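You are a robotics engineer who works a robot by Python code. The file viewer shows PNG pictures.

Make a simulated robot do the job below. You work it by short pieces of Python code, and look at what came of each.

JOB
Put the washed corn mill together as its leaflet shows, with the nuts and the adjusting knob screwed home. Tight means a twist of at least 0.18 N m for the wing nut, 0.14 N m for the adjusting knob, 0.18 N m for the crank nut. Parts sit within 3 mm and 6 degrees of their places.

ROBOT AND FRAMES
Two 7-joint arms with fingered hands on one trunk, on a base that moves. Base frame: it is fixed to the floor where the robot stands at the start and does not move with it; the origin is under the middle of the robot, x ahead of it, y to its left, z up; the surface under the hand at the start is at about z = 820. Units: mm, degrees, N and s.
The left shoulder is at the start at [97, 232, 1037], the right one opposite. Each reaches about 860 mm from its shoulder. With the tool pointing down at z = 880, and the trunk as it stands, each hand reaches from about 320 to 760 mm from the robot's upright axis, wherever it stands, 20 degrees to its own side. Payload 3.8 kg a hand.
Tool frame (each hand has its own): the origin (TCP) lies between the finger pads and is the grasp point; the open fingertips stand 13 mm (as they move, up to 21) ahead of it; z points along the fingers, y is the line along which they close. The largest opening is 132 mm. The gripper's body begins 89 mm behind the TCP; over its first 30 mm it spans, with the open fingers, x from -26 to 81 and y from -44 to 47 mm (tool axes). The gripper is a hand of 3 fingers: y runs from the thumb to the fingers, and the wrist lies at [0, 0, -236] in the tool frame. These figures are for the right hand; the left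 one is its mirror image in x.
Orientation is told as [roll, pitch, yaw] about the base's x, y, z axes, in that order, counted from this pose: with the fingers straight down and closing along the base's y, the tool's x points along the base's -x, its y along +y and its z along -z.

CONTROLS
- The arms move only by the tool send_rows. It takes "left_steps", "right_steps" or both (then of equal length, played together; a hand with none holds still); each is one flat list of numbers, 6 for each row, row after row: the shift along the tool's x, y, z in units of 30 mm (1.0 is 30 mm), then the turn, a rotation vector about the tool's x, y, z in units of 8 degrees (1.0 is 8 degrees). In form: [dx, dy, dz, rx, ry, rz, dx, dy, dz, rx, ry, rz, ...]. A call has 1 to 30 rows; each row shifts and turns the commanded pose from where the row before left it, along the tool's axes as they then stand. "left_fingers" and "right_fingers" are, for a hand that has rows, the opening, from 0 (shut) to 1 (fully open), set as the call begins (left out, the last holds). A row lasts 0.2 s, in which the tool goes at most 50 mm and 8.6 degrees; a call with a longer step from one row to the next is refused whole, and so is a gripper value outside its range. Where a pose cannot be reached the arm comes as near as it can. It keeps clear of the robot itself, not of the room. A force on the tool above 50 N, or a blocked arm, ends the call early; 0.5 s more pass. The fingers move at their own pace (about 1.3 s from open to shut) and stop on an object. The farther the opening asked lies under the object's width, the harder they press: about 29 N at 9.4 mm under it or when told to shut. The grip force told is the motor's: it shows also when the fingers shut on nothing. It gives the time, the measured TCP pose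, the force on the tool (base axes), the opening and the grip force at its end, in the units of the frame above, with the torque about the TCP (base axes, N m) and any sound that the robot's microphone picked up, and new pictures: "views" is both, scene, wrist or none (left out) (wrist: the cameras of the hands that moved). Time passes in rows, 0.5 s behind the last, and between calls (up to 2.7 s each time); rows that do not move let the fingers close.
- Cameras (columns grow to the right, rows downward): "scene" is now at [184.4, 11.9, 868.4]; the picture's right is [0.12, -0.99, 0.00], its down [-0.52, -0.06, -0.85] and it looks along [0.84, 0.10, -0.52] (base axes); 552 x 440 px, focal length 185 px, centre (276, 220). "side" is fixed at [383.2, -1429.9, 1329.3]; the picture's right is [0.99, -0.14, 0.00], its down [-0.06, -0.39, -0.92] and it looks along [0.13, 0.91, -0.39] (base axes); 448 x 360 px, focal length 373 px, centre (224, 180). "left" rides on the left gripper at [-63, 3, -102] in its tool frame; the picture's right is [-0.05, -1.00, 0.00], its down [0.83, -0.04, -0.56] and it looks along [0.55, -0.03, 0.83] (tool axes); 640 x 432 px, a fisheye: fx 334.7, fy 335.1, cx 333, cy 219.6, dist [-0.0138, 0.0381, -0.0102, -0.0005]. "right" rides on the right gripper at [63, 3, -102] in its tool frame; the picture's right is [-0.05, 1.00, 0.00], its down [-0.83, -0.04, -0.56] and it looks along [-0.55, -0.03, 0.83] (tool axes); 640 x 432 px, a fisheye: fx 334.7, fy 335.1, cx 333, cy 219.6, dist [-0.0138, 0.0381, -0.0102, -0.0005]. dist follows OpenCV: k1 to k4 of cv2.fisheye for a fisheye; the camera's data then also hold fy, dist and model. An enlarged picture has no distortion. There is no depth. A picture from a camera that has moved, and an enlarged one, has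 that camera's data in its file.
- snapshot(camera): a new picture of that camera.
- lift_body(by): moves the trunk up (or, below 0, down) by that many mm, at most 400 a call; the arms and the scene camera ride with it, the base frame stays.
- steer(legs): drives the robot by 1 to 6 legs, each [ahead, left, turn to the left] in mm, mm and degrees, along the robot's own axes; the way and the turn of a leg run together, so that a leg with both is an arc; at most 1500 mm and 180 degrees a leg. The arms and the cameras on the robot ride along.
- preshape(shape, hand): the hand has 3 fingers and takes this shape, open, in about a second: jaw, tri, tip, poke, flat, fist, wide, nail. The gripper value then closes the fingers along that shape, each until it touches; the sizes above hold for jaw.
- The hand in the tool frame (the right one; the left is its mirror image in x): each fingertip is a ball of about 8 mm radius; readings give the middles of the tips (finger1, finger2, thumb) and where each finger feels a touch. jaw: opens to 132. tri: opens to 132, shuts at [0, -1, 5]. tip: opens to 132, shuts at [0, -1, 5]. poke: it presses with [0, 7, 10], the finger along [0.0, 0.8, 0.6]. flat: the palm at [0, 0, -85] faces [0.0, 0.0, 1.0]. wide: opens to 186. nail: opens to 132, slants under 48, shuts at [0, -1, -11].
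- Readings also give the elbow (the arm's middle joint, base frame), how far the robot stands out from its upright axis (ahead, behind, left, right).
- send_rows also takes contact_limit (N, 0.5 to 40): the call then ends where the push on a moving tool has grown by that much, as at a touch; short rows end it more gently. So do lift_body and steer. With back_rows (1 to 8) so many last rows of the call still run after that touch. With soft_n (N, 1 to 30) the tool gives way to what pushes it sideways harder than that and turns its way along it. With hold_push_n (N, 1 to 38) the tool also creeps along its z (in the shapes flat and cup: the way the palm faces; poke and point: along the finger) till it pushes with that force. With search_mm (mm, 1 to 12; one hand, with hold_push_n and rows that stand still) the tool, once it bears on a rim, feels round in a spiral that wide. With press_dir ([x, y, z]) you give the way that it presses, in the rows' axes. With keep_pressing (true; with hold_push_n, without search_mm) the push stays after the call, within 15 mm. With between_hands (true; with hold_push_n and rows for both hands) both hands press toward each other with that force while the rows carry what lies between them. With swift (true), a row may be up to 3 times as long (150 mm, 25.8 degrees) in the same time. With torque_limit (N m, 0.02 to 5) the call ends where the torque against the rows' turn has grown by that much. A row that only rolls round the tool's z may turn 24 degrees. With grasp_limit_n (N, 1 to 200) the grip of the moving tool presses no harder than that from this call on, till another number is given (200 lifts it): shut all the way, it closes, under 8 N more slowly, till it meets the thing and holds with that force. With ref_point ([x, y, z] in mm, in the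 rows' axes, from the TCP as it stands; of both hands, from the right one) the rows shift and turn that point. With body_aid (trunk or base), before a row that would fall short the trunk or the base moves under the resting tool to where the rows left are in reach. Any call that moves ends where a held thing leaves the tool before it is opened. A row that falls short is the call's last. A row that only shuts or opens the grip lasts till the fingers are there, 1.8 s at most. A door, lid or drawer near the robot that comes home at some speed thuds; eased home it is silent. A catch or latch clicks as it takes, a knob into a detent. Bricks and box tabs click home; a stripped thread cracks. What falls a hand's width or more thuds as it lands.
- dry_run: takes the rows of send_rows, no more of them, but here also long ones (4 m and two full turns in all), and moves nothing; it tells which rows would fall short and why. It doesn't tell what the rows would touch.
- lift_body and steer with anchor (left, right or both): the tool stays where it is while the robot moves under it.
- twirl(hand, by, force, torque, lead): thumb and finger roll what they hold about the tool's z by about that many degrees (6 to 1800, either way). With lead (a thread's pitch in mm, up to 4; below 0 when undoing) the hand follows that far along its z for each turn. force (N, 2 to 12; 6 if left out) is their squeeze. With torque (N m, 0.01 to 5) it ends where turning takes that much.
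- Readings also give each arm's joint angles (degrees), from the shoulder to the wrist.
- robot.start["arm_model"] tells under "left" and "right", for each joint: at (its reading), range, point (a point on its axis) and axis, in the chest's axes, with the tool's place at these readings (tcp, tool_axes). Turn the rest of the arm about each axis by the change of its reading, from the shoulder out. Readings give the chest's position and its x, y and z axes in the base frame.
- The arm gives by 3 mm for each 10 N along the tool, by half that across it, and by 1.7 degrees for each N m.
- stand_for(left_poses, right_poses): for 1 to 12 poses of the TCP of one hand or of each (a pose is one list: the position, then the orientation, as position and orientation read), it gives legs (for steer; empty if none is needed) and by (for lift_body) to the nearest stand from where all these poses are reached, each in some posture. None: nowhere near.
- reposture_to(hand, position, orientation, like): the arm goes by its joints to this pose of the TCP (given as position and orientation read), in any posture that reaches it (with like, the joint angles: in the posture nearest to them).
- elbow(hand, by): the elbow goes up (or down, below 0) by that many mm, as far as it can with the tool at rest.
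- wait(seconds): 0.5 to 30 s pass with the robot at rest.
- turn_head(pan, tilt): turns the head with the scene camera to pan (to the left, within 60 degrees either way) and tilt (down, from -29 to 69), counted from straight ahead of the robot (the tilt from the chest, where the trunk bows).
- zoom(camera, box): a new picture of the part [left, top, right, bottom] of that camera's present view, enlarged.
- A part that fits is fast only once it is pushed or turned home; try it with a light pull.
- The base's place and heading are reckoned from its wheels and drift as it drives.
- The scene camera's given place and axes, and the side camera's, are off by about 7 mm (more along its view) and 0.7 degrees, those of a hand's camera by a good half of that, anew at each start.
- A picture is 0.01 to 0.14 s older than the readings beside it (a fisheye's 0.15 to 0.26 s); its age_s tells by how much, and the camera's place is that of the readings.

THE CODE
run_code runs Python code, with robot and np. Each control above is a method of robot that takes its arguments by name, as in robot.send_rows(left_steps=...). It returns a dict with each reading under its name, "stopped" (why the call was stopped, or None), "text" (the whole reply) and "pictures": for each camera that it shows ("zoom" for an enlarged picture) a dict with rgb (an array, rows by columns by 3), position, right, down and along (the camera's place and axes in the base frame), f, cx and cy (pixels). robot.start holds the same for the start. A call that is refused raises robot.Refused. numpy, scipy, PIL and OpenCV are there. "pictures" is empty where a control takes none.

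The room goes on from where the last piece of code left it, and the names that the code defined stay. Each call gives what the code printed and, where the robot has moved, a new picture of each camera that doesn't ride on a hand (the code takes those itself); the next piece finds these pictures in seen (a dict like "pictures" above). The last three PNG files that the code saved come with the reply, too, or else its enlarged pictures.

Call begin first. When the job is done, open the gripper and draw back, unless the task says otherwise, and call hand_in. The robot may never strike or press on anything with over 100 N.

Request:
begin()

```text
The code runs in /workdir/runs/start0.
clock: 0.0
left_position: [513.4, 213.9, 1068.7]
left_orientation: [0.0, 0.0, -0.1]
left_force: [0.4, 0.0, 0.8]
left_ft_torque: [0.03, -0.02, 0.02]
left_gripper_width: 131.9
left_grip_force: 0.1
left_shape: jaw
left_fingertips: [[-12.5, 73.4, 4.0], [12.2, 74.2, 4.8], [0.5, -74.3, 3.6]]
left_joint angles: [139.0, 69.7, -68.9, 85.4, -67.9, 115.2, -36.7]
left_elbow: [333.5, 408.9, 1168.5]
right_position: [398.8, -185.8, 974.7]
right_orientation: [0.0, -0.1, 0.0]
right_force: [-0.4, 0.0, 0.2]
right_ft_torque: [-0.02, -0.03, 0.01]
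right_gripper_width: 132.0
right_grip_force: 0.1
right_shape: jaw
right_fingertips: [[12.6, 74.8, 4.6], [-12.0, 73.9, 5.0], [-0.3, -75.4, 4.8]]
right_joint angles: [110.8, 71.0, -38.4, 121.6, 114.0, -115.2, -6.7]
right_elbow: [337.6, -443.4, 1074.7]
trunk travel left (down, up): [-325.0, 157.0]
robot x, y, heading: [2.0, -3.0, -0.1]
stands out: [601.0, 283.0, 481.0, 519.0]
chest position: [50.4, -0.0, 1026.1]
chest axes: [[0.8578, 0.0, -0.514], [0.0, 1.0, 0.0], [0.514, 0.0, 0.8578]]
head pan, tilt: [7.1, 31.6]
at 0 s; pictures: scene, side
```

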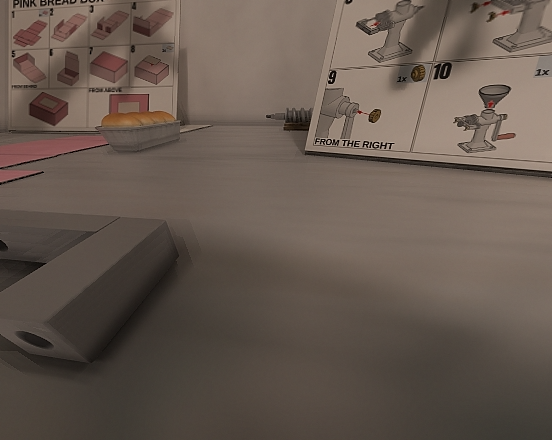

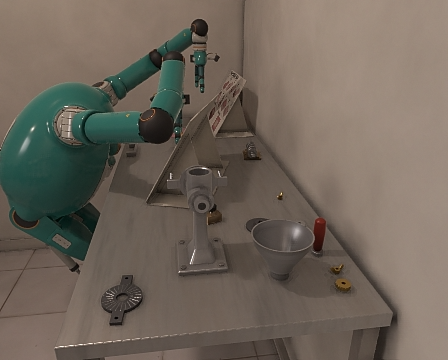

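```python
import json
print(robot.start.keys())
for k,v in robot.start.items():
    if k not in ('pictures',): print(k, v)
from PIL import Image
def save(p,name):
    Image.fromarray(np.asarray(p['rgb']).astype('uint8')).save(name)
r=robot.zoom(camera='side',box=[90,150,370,340]); save(r['pictures']['zoom'],'z1.png')
print({k:v for k,v in r['pictures']['zoom'].items() if k!='rgb'}, r['pictures']['zoom']['rgb'].shape)
r=robot.snapshot(camera='right'); save(r['pictures']['right'],'r.png')
r=robot.snapshot(camera='left'); save(r['pictures']['left'],'l.png')
print({k:v for k,v in r['pictures']['left'].items() if k!='rgb'})
```

```text
dict_keys(['stopped', 'text', 'clock', 'left_position', 'left_orientation', 'left_force', 'left_ft_torque', 'left_gripper_width', 'left_grip_force', 'left_shape', 'left_fingertips', 'left_joint angles', 'left_elbow', 'right_position', 'right_orientation', 'right_force', 'right_ft_torque', 'right_gripper_width', 'right_grip_force', 'right_shape', 'right_fingertips', 'right_joint angles', 'right_elbow', 'trunk travel left (down, up)', 'robot x, y, heading', 'stands out', 'chest position', 'chest axes', 'head pan, tilt', 'pictures', 'arm_model'])
stopped None
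text clock: 0.0
left_position: [513.4, 213.9, 1068.7]
left_orientation: [0.0, 0.0, -0.1]
left_force: [0.4, 0.0, 0.8]
left_ft_torque: [0.03, -0.02, 0.02]
left_gripper_width: 131.9
left_grip_force: 0.1
left_shape: jaw
left_fingertips: [[-12.5, 73.4, 4.0], [12.2, 74.2, 4.8], [0.5, -74.3, 3.6]]
left_joint angles: [139.0, 69.7, -68.9, 85.4, -67.9, 115.2, -36.7]
left_elbow: [333.5, 408.9, 1168.5]
right_position: [398.8, -185.8, 974.7]
right_orientation: [0.0, -0.1, 0.0]
right_force: [-0.4, 0.0, 0.2]
right_ft_torque: [-0.02, -0.03, 0.01]
right_gripper_width: 132.0
right_grip_force: 0.1
right_shape: jaw
right_fingertips: [[12.6, 74.8, 4.6], [-12.0, 73.9, 5.0], [-0.3, -75.4, 4.8]]
right_joint angles: [110.8, 71.0, -38.4, 121.6, 114.0, -115.2, -6.7]
right_elbow: [337.6, -443.4, 1074.7]
trunk travel left (down, up): [-325.0, 157.0]
robot x, y, heading: [2.0, -3.0, -0.1]
stands out: [601.0, 283.0, 481.0, 519.0]
chest position: [50.4, -0.0, 1026.1]
chest axes: [[0.8578, 0.0, -0.514], [0.0, 1.0, 0.0], [0.514, 0.0, 0.8578]]
head pan, tilt: [7.1, 31.6]
clock 0.0
left_position [513.4, 213.9, 1068.7]
left_orientation [0.0, 0.0, -0.1]
left_force [0.4, 0.0, 0.8]
left_ft_torque [0.03, -0.02, 0.02]
left_gripper_width 131.9
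left_grip_force 0.1
left_shape jaw
left_fingertips [[-12.5, 73.4, 4.0], [12.2, 74.2, 4.8], [0.5, -74.3, 3.6]]
left_joint angles [139.0, 69.7, -68.9, 85.4, -67.9, 115.2, -36.7]
left_elbow [333.5, 408.9, 1168.5]
right_position [398.8, -185.8, 974.7]
right_orientation [0.0, -0.1, 0.0]
right_force [-0.4, 0.0, 0.2]
right_ft_torque [-0.02, -0.03, 0.01]
right_gripper_width 132.0
right_grip_force 0.1
right_shape jaw
right_fingertips [[12.6, 74.8, 4.6], [-12.0, 73.9, 5.0], [-0.3, -75.4, 4.8]]
right_joint angles [110.8, 71.0, -38.4, 121.6, 114.0, -115.2, -6.7]
right_elbow [337.6, -443.4, 1074.7]
trunk travel left (down, up) [-325.0, 157.0]
robot x, y, heading [2.0, -3.0, -0.1]
stands out [601.0, 283.0, 481.0, 519.0]
chest position [50.4, -0.0, 1026.1]
chest axes [[0.8578, 0.0, -0.514], [0.0, 1.0, 0.0], [0.514, 0.0, 0.8578]]
head pan, tilt [7.1, 31.6]
arm_model {'left': {'at': [139.02, 69.74, -68.95, 85.44, -67.94, 115.16, -36.72], 'range': [[-66.0, 170.0], [-23.0, 147.0], [-147.0, 147.0], [2.0, 144.0], [-164.0, 164.0], [-115.0, 115.0], [-172.0, 172.0]], 'point': [[20.0, 173.9, 0.0], [33.4, 232.3, 34.2], [71.9, 292.6, 99.3], [168.3, 410.1, 268.7], [202.9, 361.3, 348.5], [252.7, 214.6, 478.7], [280.9, 214.5, 431.5]], 'axis': [[0.0, -0.9553, -0.2955], [-0.7549, -0.1938, 0.6265], [-0.3988, -0.6228, -0.6732], [0.8916, -0.0914, -0.4435], [-0.2457, 0.725, -0.6434], [0.6875, 0.5983, 0.4116], [-0.5141, 0.0005, 0.8578]], 'slides': [False, False, False, False, False, False, False], 'tcp': [374.2, 214.4, 275.9], 'tool_axes': [[-0.8578, -0.0005, -0.5141], [-0.0001, 1.0, -0.0007], [0.5141, -0.0005, -0.8578]]}, 'right': {'at': [110.83, 70.96, -38.37, 121.6, 114.02, -115.16, -6.74], 'range': [[-66.0, 170.0], [-23.0, 147.0], [-147.0, 147.0], [2.0, 144.0], [-164.0, 164.0], [-115.0, 115.0], [-172.0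, 172.0]], 'point': [[20.0, -173.9, 0.0], [39.1, -234.7, 26.4], [92.5, -303.3, 68.9], [222.7, -444.8, 190.5], [227.4, -367.5, 253.3], [201.4, -185.5, 338.0], [229.8, -185.6, 290.9]], 'axis': [[0.0, -0.9553, 0.2955], [0.3556, -0.2762, -0.8929], [0.5524, -0.7085, 0.4392], [-0.8119, -0.3377, 0.4763], [-0.1283, 0.899, 0.4187], [0.8507, -0.1172, 0.5124], [0.5159, -0.0004, -0.8567]], 'slides': [False, False, False, False, False, False, False], 'tcp': [323.3, -185.6, 135.5], 'tool_axes': [[-0.8567, -0.0001, -0.5159], [0.0001, 1.0, -0.0004], [0.5159, -0.0004, -0.8567]]}}
{'position': array([  383.2, -1429.9,  1329.3]), 'right': array([ 0.99  , -0.1413,  0.    ]), 'down': array([-0.0552, -0.387 , -0.9204]), 'along': array([ 0.1301,  0.9112, -0.3909]), 'f': 597.2, 'cx': 214.4, 'cy': 76.0, 'age_s': 0.041} (360, 448, 3)
{'position': array([ 576.6,  217.5, 1171.8]), 'right': array([ 5.140e-02, -9.987e-01,  5.000e-04]), 'down': array([-0.83  , -0.0424,  0.5562]), 'along': array([-0.5554, -0.029 , -0.831 ]), 'f': 334.7, 'cx': 333.0, 'cy': 219.6, 'fy': 335.1, 'dist': array([-0.0138,  0.0381, -0.0102, -0.0005]), 'model': 'fisheye', 'age_s': 0.176}
at 0 s; pictures: z1.png, r.png, l.png
```

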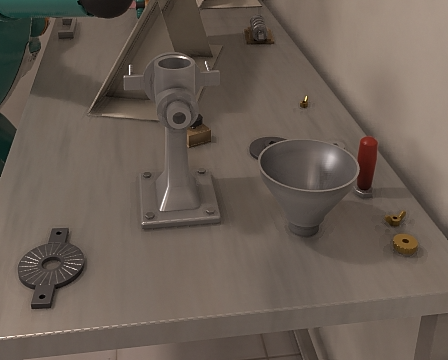

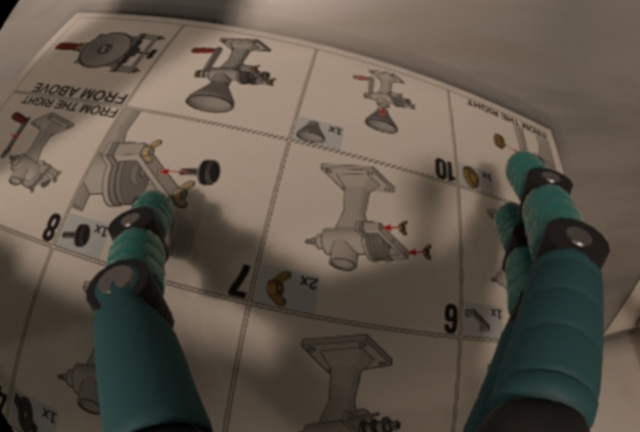

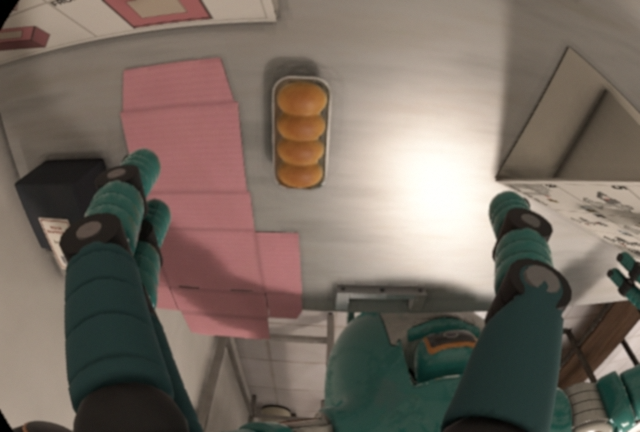

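```python
def show(r,keys=None):
    print(r['text'])
r=robot.lift_body(by=150); show(r)
r=robot.turn_head(pan=-35,tilt=20); save(r['pictures']['scene'],'s.png')
print({k:v for k,v in r['pictures']['scene'].items() if k!='rgb'})
r=robot.snapshot(camera='right'); save(r['pictures']['right'],'r.png')
```

```text
clock: 2.5
left_position: [516.3, 215.9, 1216.5]
left_orientation: [0.0, 0.2, 0.0]
left_force: [-0.1, 0.1, -0.5]
left_ft_torque: [0.0, -0.04, -0.01]
left_gripper_width: 131.9
left_grip_force: 0.0
left_shape: jaw
left_fingertips: [[-12.5, 73.4, 4.0], [12.2, 74.2, 4.8], [0.5, -74.3, 3.6]]
left_joint angles: [112.6, 55.6, -64.9, 67.9, -76.4, 114.9, -48.1]
left_elbow: [296.5, 370.1, 1321.6]
right_position: [399.9, -185.5, 1122.4]
right_orientation: [-0.2, 0.2, 0.0]
right_force: [0.6, -0.4, 0.4]
right_ft_torque: [-0.02, 0.04, 0.02]
right_gripper_width: 132.0
right_grip_force: 0.1
right_shape: jaw
right_fingertips: [[12.6, 74.8, 4.6], [-12.0, 73.9, 5.0], [-0.3, -75.4, 4.8]]
right_joint angles: [88.8, 60.5, -42.4, 109.2, 104.3, -115.0, -18.0]
right_elbow: [290.4, -429.1, 1229.7]
trunk travel left (down, up): [-475.0, 7.0]
robot x, y, heading: [2.1, -3.0, -0.1]
stands out: [604.0, 280.0, 442.0, 503.0]
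chest position: [-10.8, 0.1, 1178.4]
chest axes: [[0.9877, 0.0, -0.1564], [0.0, 1.0, 0.0], [0.1564, 0.0, 0.9877]]
head pan, tilt: [7.1, 31.6]
{'position': array([ 190.6,  -57.9, 1072.3]), 'right': array([-0.5747, -0.8183,  0.    ]), 'down': array([-0.2812,  0.1975, -0.9391]), 'along': array([ 0.7685, -0.5398, -0.3436]), 'f': 185.0, 'cx': 276.0, 'cy': 220.0, 'age_s': 0.028}
at 4 s; pictures: scene, side, s.png, r.png
```

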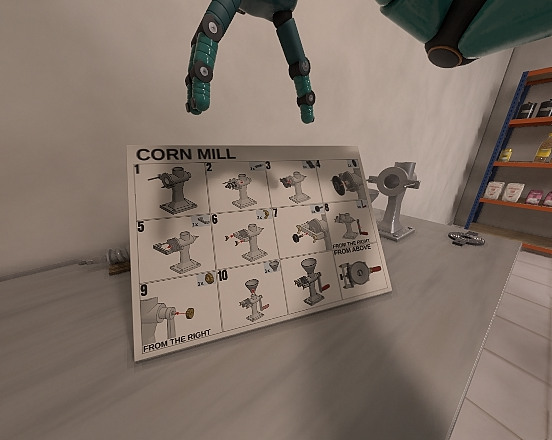

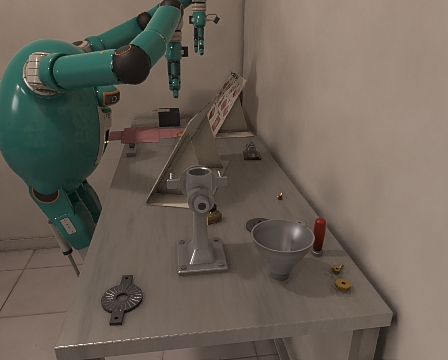

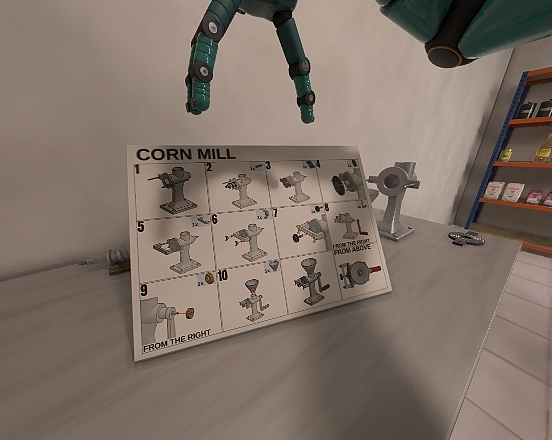

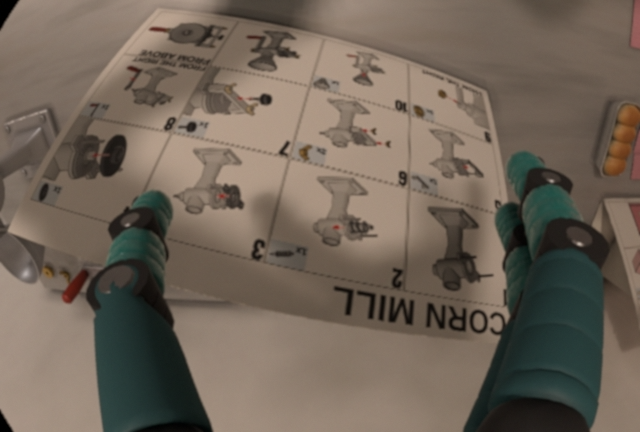

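```python
def zoom(cam,box,name=None,scale=2):
    r=robot.zoom(camera=cam,box=[int(b) for b in box]); p=r['pictures']['zoom']
    if name:
        im=Image.fromarray(np.asarray(p['rgb']).astype('uint8'))
        if scale!=1: im=im.resize((int(im.width*scale),int(im.height*scale)),Image.LANCZOS)
        im.save(name)
    return p
zoom('scene',[128,156,238,226],'a.png')
zoom('scene',[260,152,370,216],'b.png')
zoom('scene',[130,205,240,285],'c.png')
```

```text
at 4 s; pictures: a.png, b.png, c.png
```

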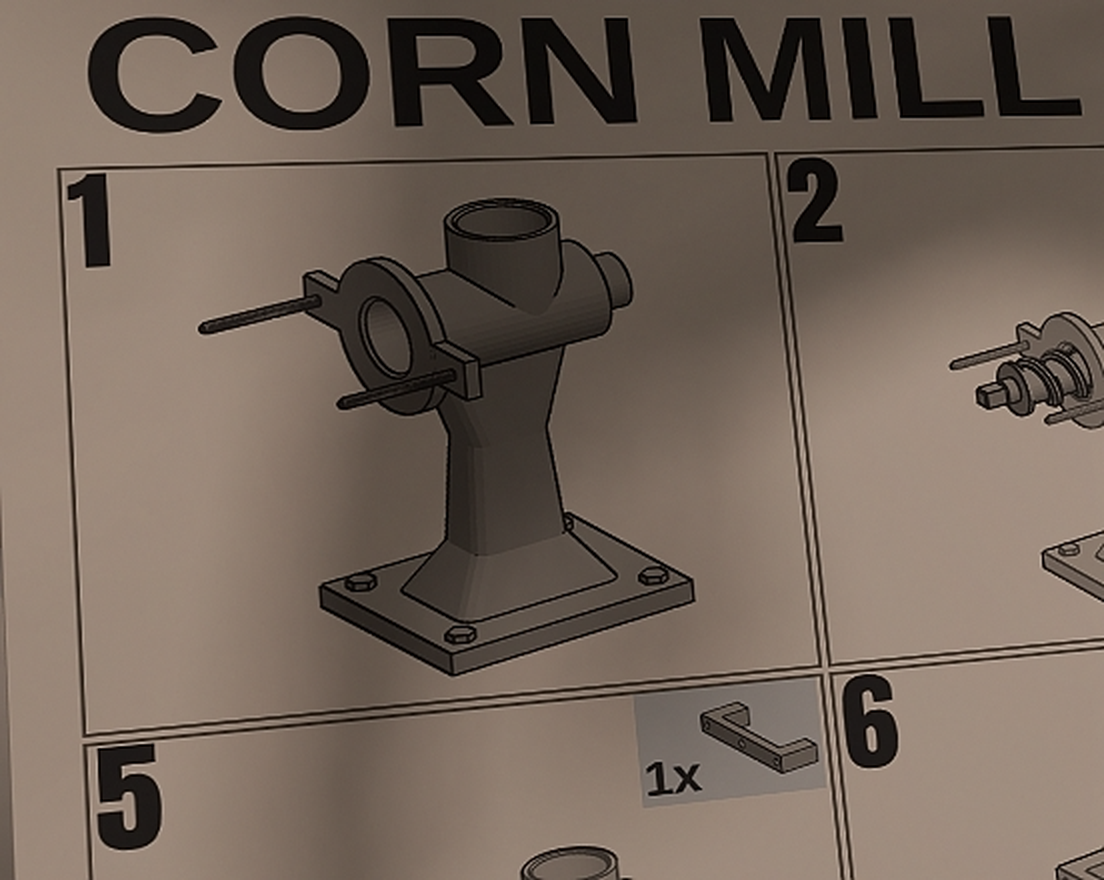

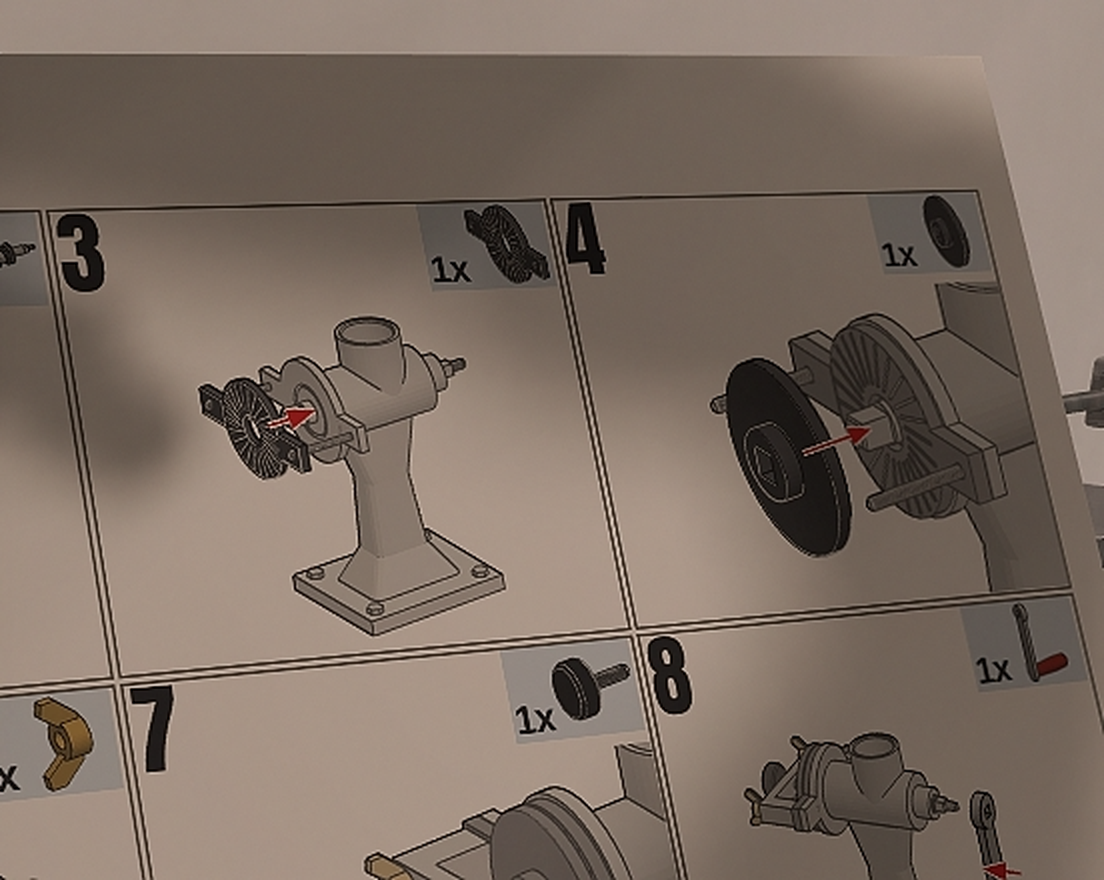

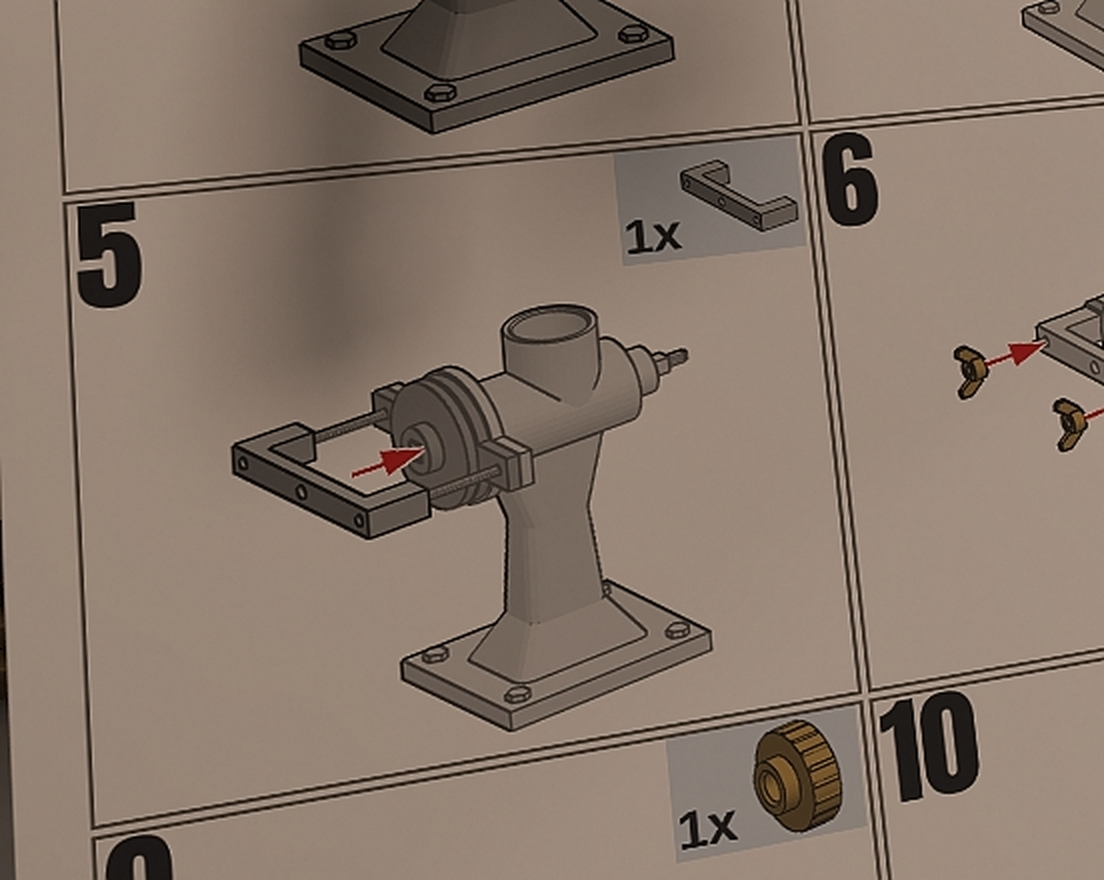

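```python
zoom('scene',[200,156,275,212],'a.png')
zoom('scene',[208,200,335,265],'b.png')
zoom('scene',[315,195,390,255],'c.png')
```

```text
at 4 s; pictures: a.png, b.png, c.png
```

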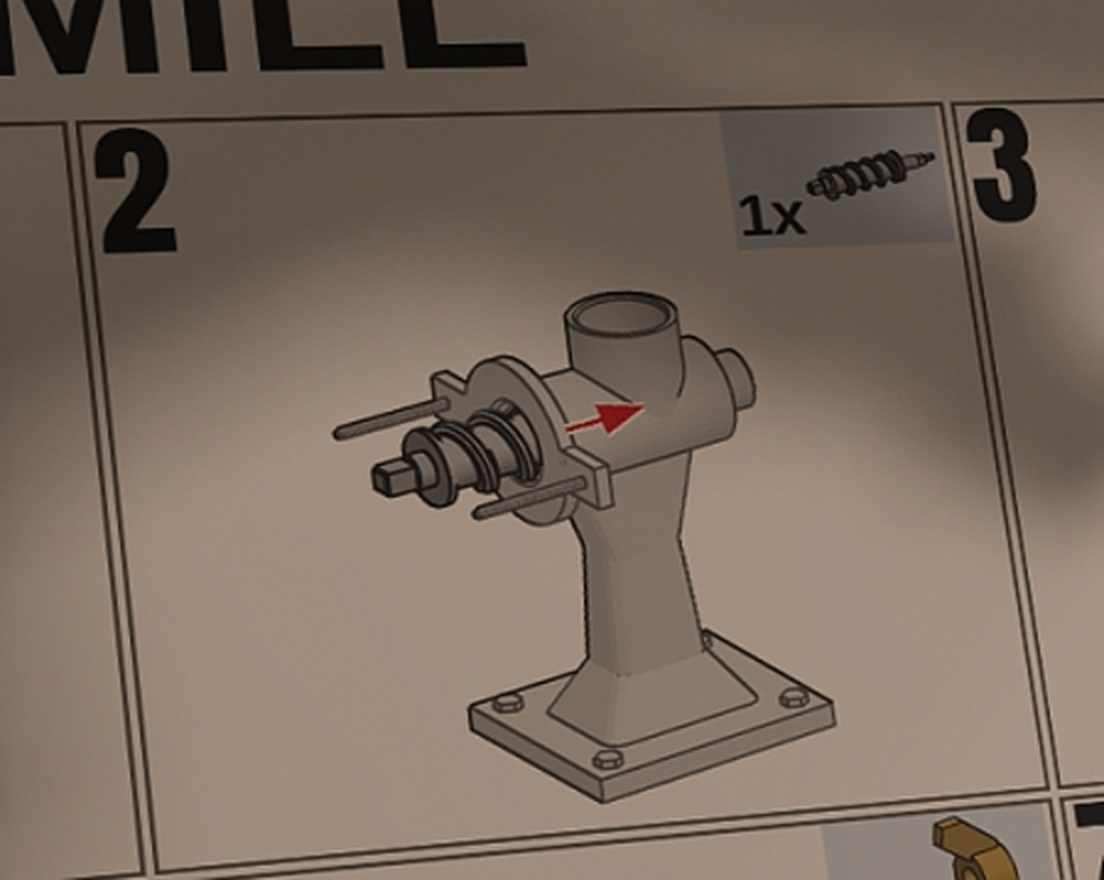

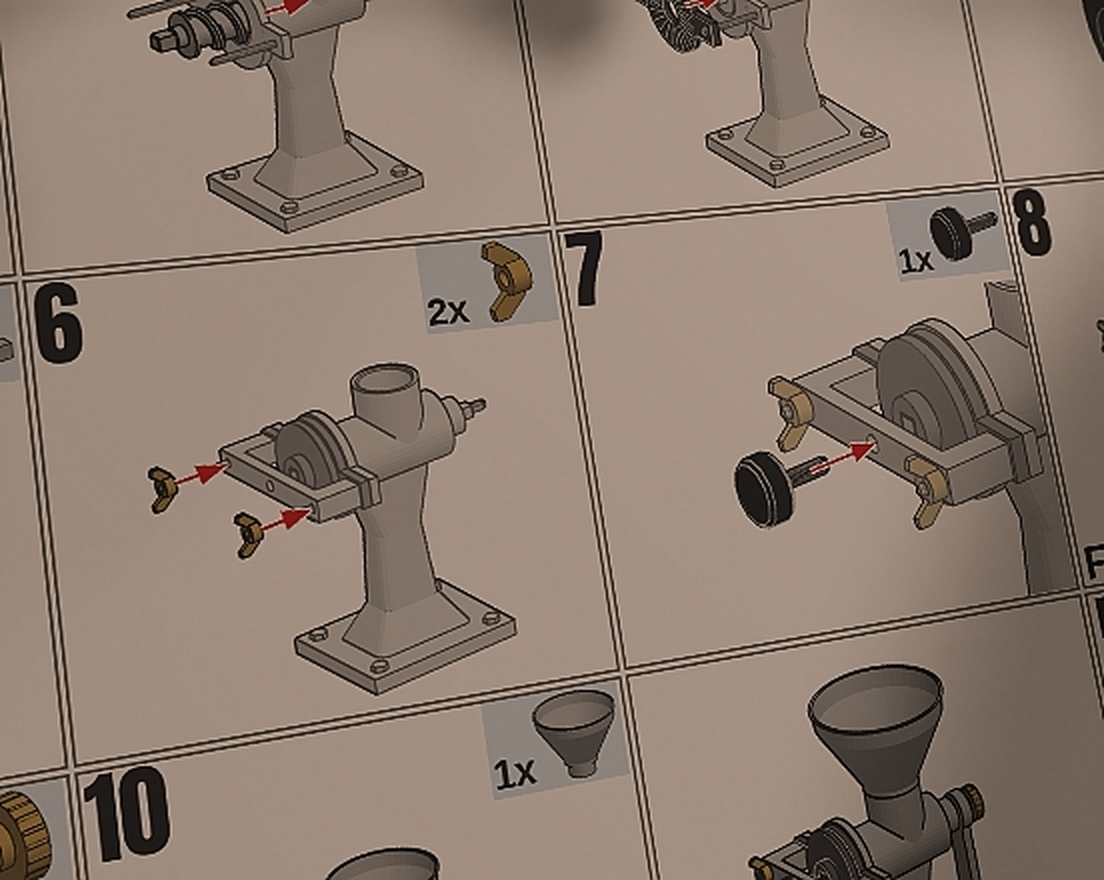

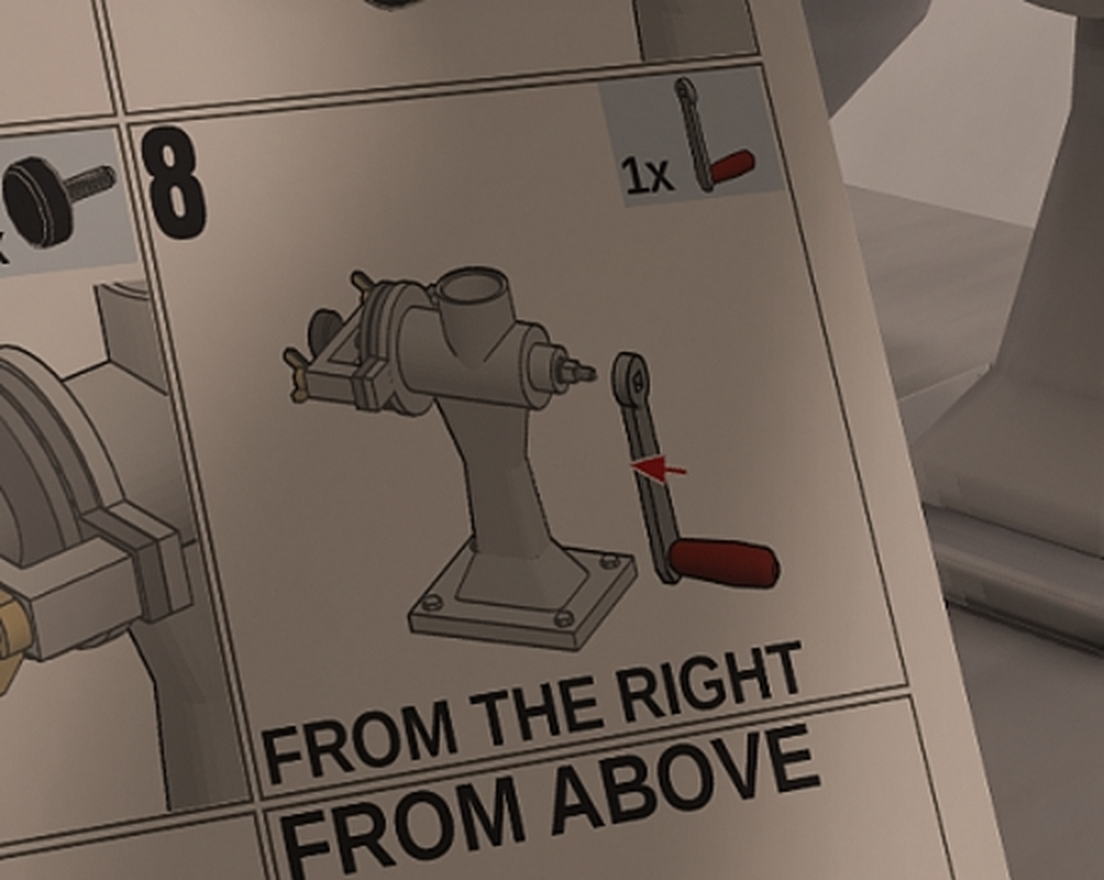

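```python
zoom('scene',[132,262,242,355],'a.png')
zoom('scene',[235,250,335,330],'b.png')
zoom('scene',[320,240,395,305],'c.png')
```

```text
at 4 s; pictures: a.png, b.png, c.png
```

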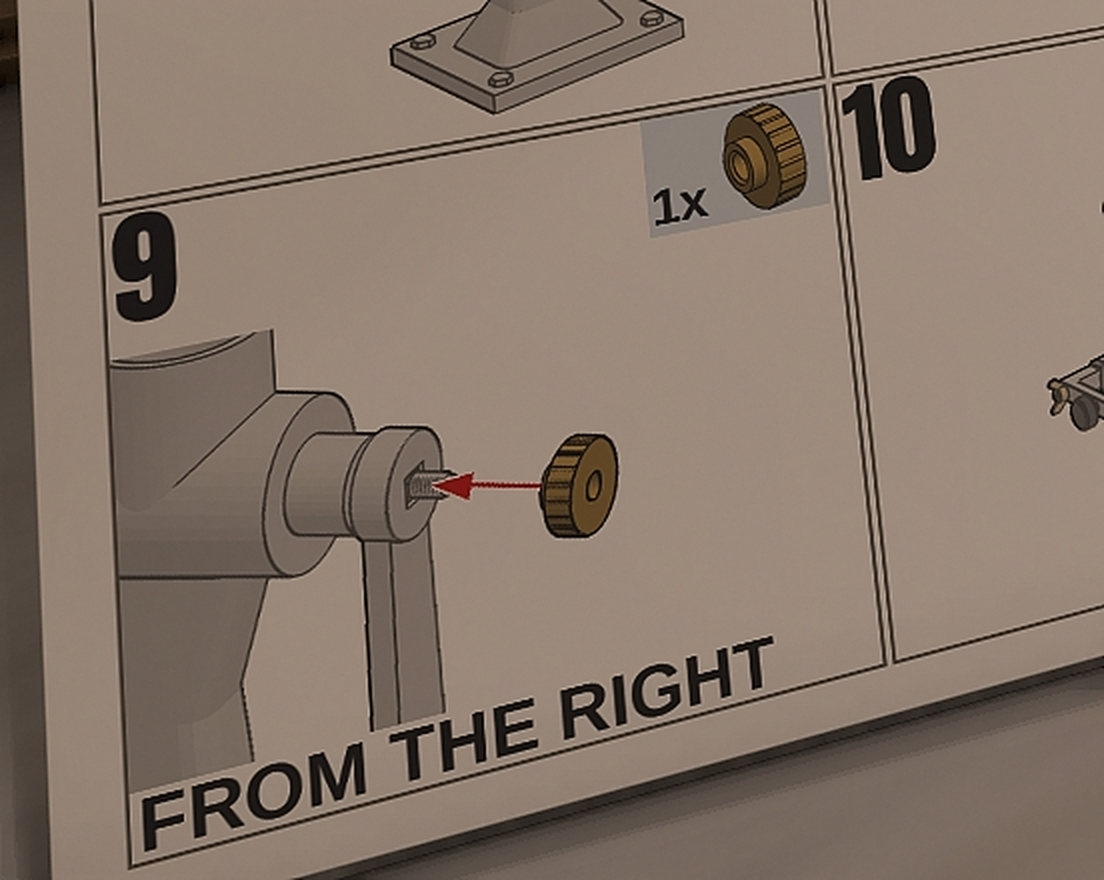

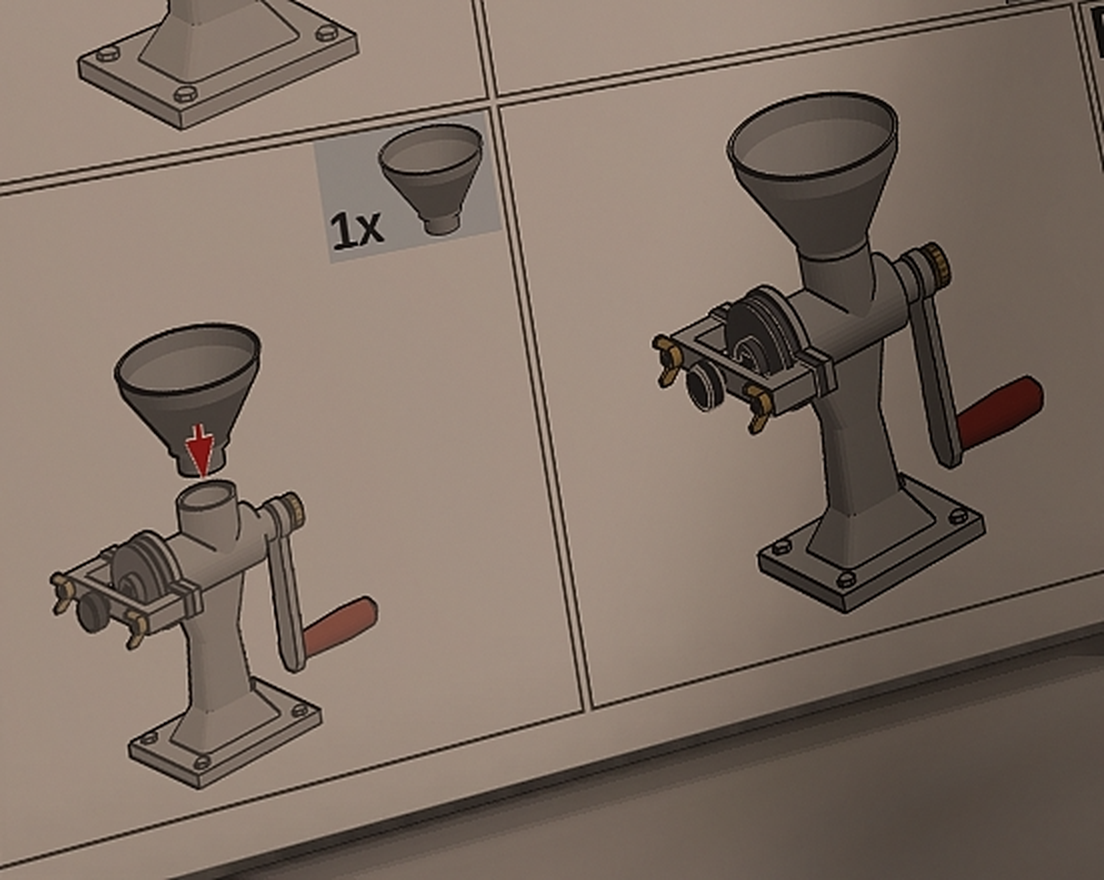

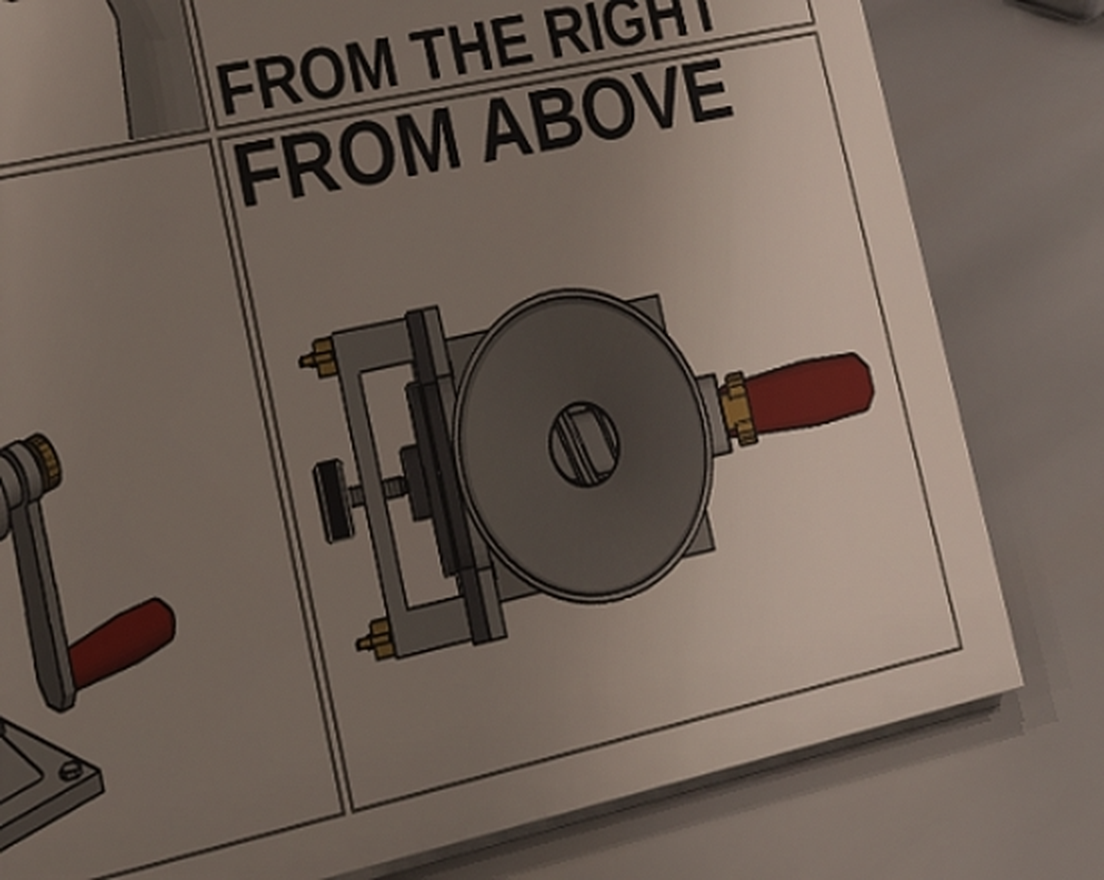

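```python
import cv2
from scipy.spatial.transform import Rotation as Rot
np.set_printoptions(precision=2,suppress=True,linewidth=160)
def ray(p,u,v):
    if p.get('model')=='fisheye':
        K=np.array([[p['f'],0,p['cx']],[0,p['fy'],p['cy']],[0,0,1.]])
        xy=cv2.fisheye.undistortPoints(np.array([[[u,v]]],float),K,np.array(p['dist'],float)).ravel()
        x,y=xy
    else:
        x=(u-p['cx'])/p['f']; y=(v-p['cy'])/p.get('fy',p['f'])
    d=np.array(p['along'])+x*np.array(p['right'])+y*np.array(p['down'])
    return np.array(p['position'],float), d/np.linalg.norm(d)
def onz(p,u,v,z):
    o,d=ray(p,u,v); return o+d*(z-o[2])/d[2]
def proj(p,P):
    q=np.array(P,float)-np.array(p['position'])
    c=np.array([q@p['right'],q@p['down'],q@p['along']])
    if p.get('model')=='fisheye':
        rr=np.hypot(c[0],c[1]); th=np.arctan2(rr,c[2]); k=p['dist']
        td=th*(1+k[0]*th**2+k[1]*th**4+k[2]*th**6+k[3]*th**8)
        return np.array([p['cx']+p['f']*td*c[0]/rr,p['cy']+p['fy']*td*c[1]/rr])
    return np.array([p['cx']+p['f']*c[0]/c[2],p['cy']+p.get('fy',p['f'])*c[1]/c[2]])
def tri(obs):
    A=np.zeros((3,3));b=np.zeros(3);R=[]
    for p,u,v in obs:
        o,d=ray(p,u,v);M=np.eye(3)-np.outer(d,d);A+=M;b+=M@o;R.append((o,d))
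    X=np.linalg.solve(A,b)
    return X,[round(float(np.linalg.norm(np.cross(X-o,d))),2) for o,d in R]
S=seen['side']
for n,(u,v) in dict(mill=(202,258),burr1=(122,299),hopper=(280,275),crank=(319,252),cnut=(343,288),wn1=(337,270),wn2=(280,198),auger=(252,157),burr2=(258,224),knob=(215,220),bridge=(131,153),tabl=(55,348),tabr=(392,314)).items():
    print(n,onz(S,u,v,820))
zoom('side',[240,205,365,305],'a.png',2.5)
zoom('side',[195,130,295,210],'b.png',2.5)
zoom('side',[150,155,260,243],'c.png',2.5)
```

```text
mill [ 435.77 -697.61  820.  ]
burr1 [ 265.56 -814.9   820.  ]
hopper [ 598.75 -785.13  820.  ]
crank [ 716.   -712.66  820.  ]
cnut [ 716.25 -845.52  820.  ]
wn1 [ 729.36 -785.79  820.  ]
wn2 [ 706.11 -410.43  820.  ]
auger [699.86 -21.   820.  ]
burr2 [ 601.22 -560.32  820.  ]
knob [ 487.56 -521.55  820.  ]
bridge [206.36 100.32 820.  ]
tabl [ 166.22 -923.29  820.  ]
tabr [ 775.7  -929.59  820.  ]
at 4 s; pictures: a.png, b.png, c.png
```

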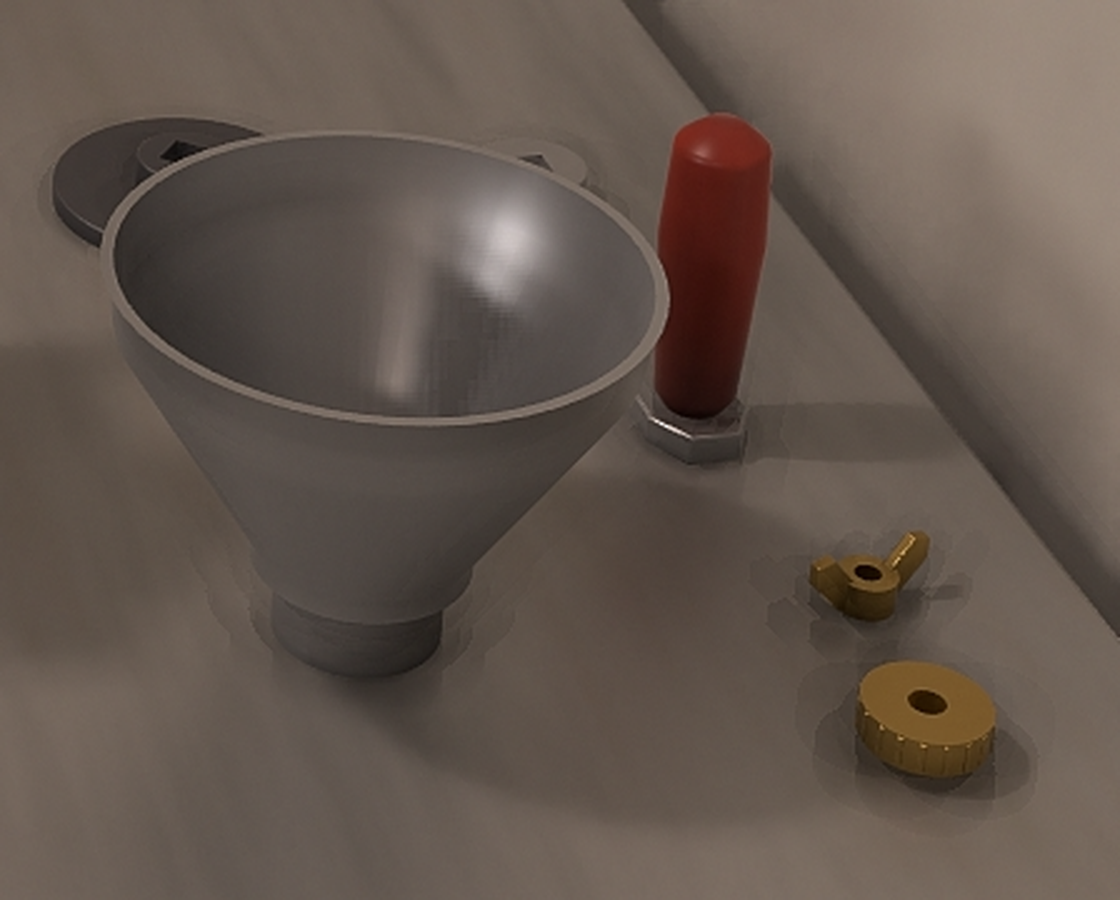

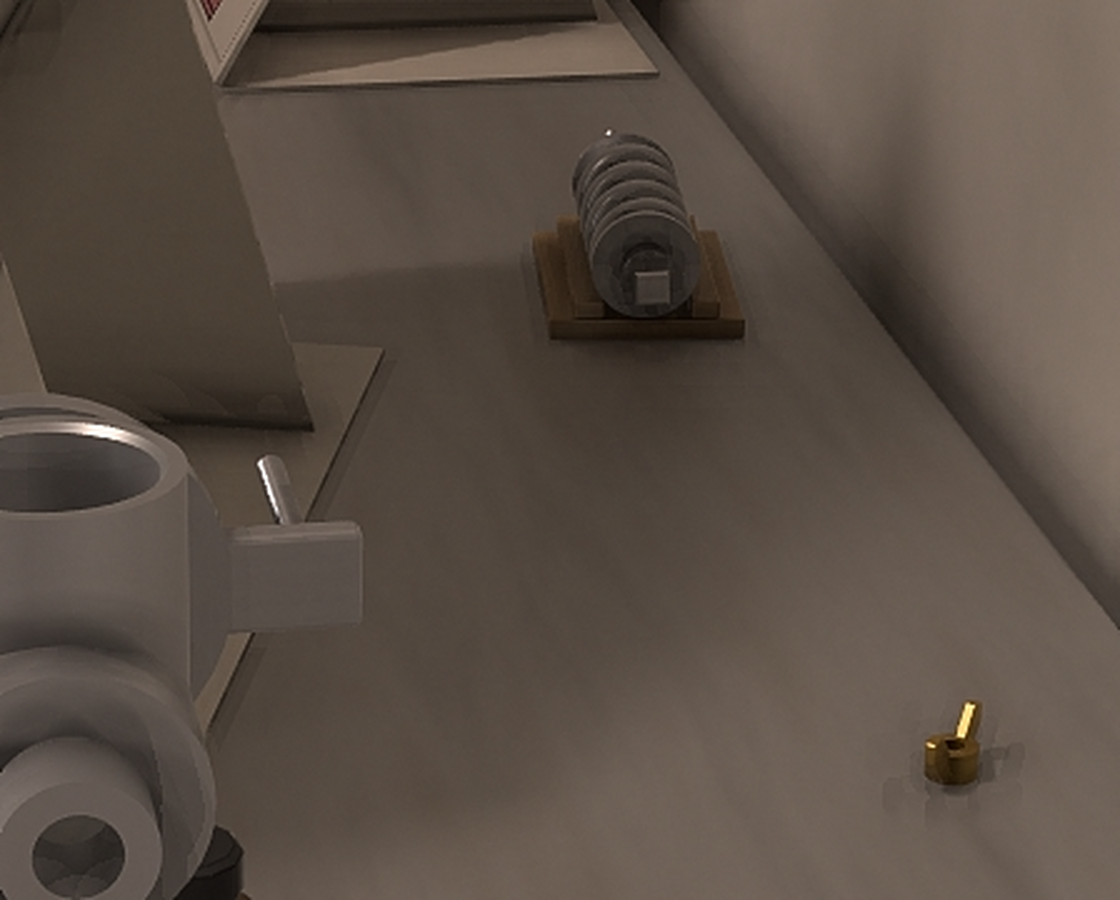

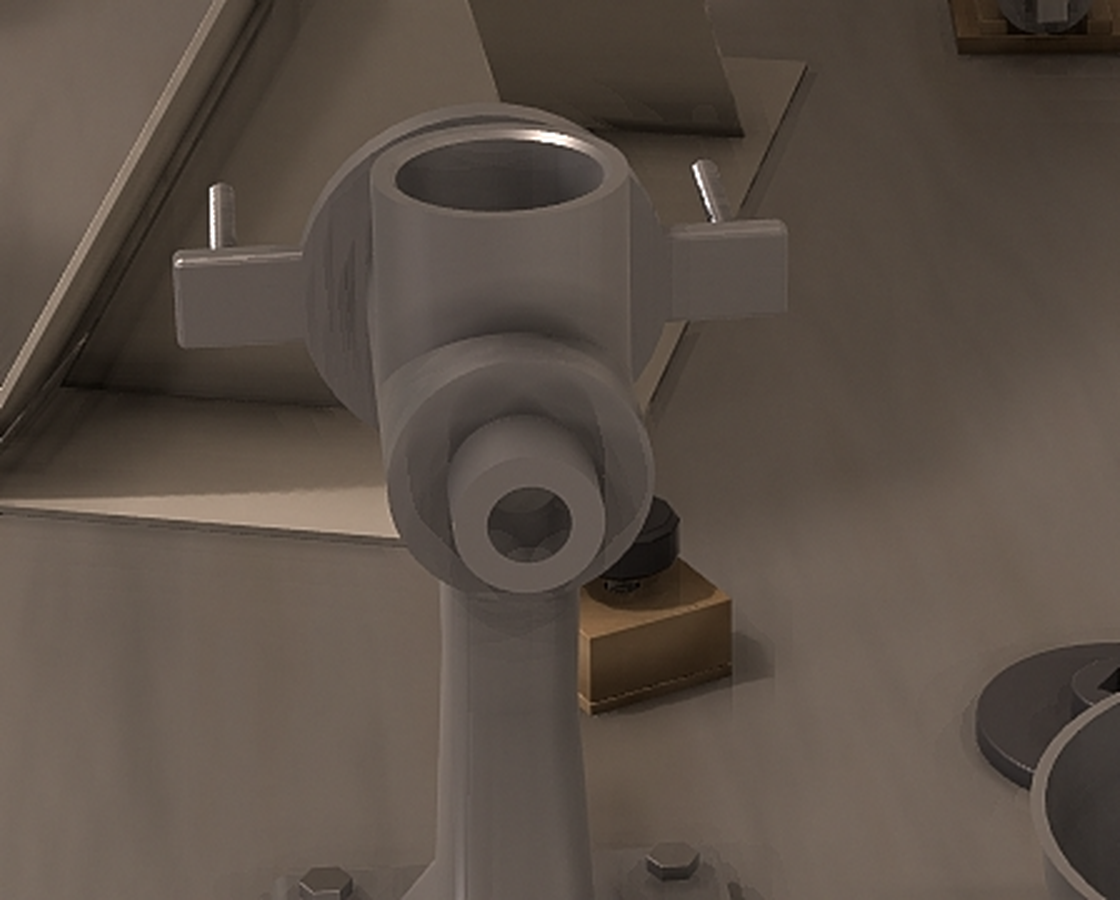

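```python
SC=robot.snapshot(camera='scene')['pictures']['scene']
print('BL',onz(SC,135,361,820),'BR',onz(SC,392,291,820))
print('side BR',onz(S,146,203,820))
p=zoom('side',[130,80,290,210],'a.png',2.5); PZ=p
print({k:v for k,v in p.items() if k!='rgb'})
for z in (1000,1020,1040,1060): print(z,onz(SC,127,146,z),onz(SC,358,146,z),proj(S,onz(SC,127,146,z)),proj(S,onz(SC,358,146,z)))
```

```text
BL [426.91  -2.07 820.  ] BR [ 298.19 -408.07  820.  ]
side BR [ 291.93 -386.68  820.  ]
{'position': array([  383.2, -1429.9,  1329.3]), 'right': array([ 0.99, -0.14,  0.  ]), 'down': array([-0.06, -0.39, -0.92]), 'along': array([ 0.13,  0.91, -0.39]), 'f': 1033.6, 'cx': 262.8, 'cy': 276.9, 'age_s': 0.042}
1000 [-2841.86  -148.76  1000.  ] [-1222.56  2156.92  1000.  ] [-1212.49   173.74] [-21.42  63.37]
1020 [-2003.01  -123.62  1020.  ] [-831.65 1544.25 1020.  ] [-725.81  146.76] [-2.6 68.4]
1040 [-1164.15   -98.49  1040.  ] [-440.73  931.57 1040.  ] [-346.6   125.74] [25.2  75.85]
1060 [-325.3   -73.36 1060.  ] [ -49.81  318.9  1060.  ] [-42.82 108.89] [70.45 87.97]
at 4 s; pictures: a.png
```

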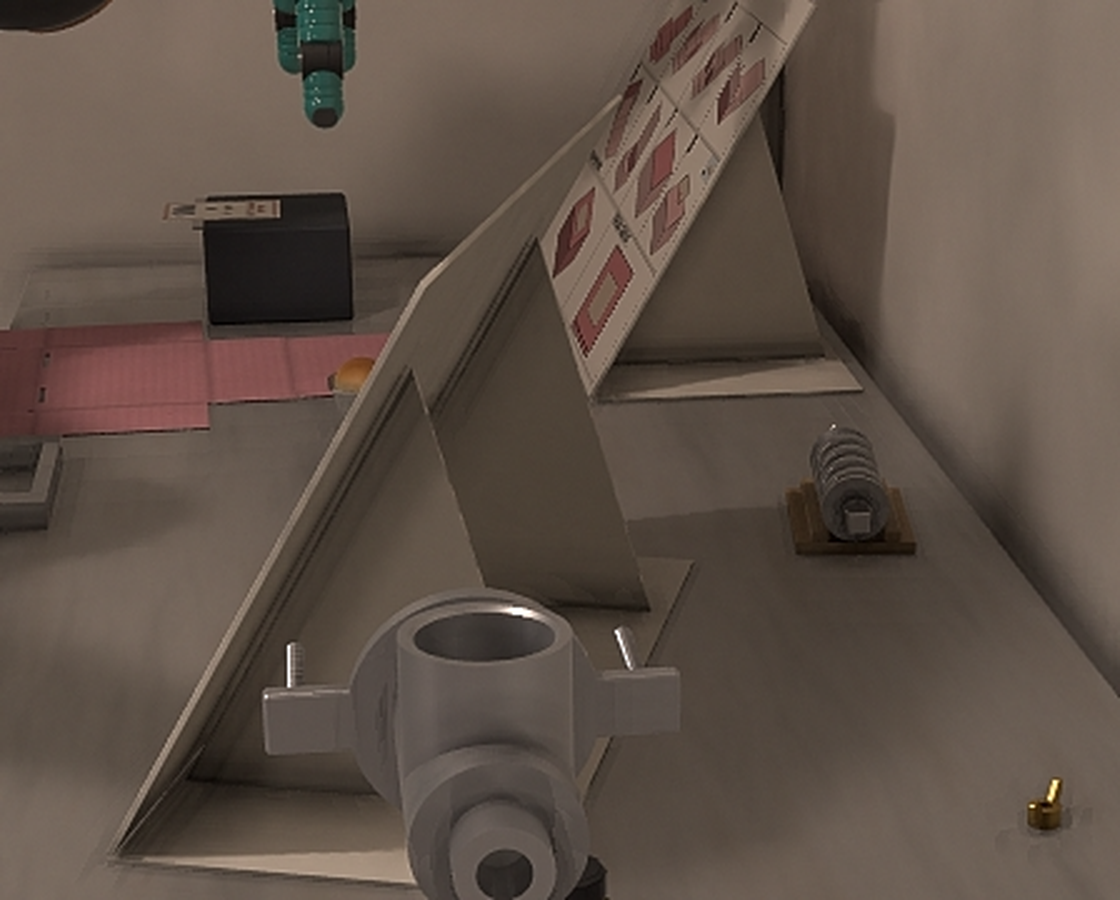

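```python
print('TR',tri([(SC,358,146),(PZ,421/2.5,285/2.5)]))
print('TL',tri([(SC,127,146),(PZ,617/2.5,98/2.5)]))
print('BR',tri([(SC,392,291),(PZ,110/2.5,858/2.5)]))
print('back corner',onz(PZ,695/2.5,562/2.5,820))
p=zoom('scene',[360,150,440,250],'a.png',2); PM=p
print({k:v for k,v in p.items() if k!='rgb'})
```

```text
TR (array([ 432.36, -437.86, 1083.25]), [1.55, 1.55])
TL (array([ 559.11,  -46.78, 1081.53]), [0.45, 0.45])
BR (array([ 292.96, -401.09,  824.88]), [3.02, 3.02])
back corner [601.17 -57.06 820.  ]
{'position': array([ 190.6,  -57.9, 1072.3]), 'right': array([-0.57, -0.82,  0.  ]), 'down': array([-0.28,  0.2 , -0.94]), 'along': array([ 0.77, -0.54, -0.34]), 'f': 813.9, 'cx': -269.6, 'cy': 308.0, 'age_s': 0.028}
at 4 s; pictures: a.png
```

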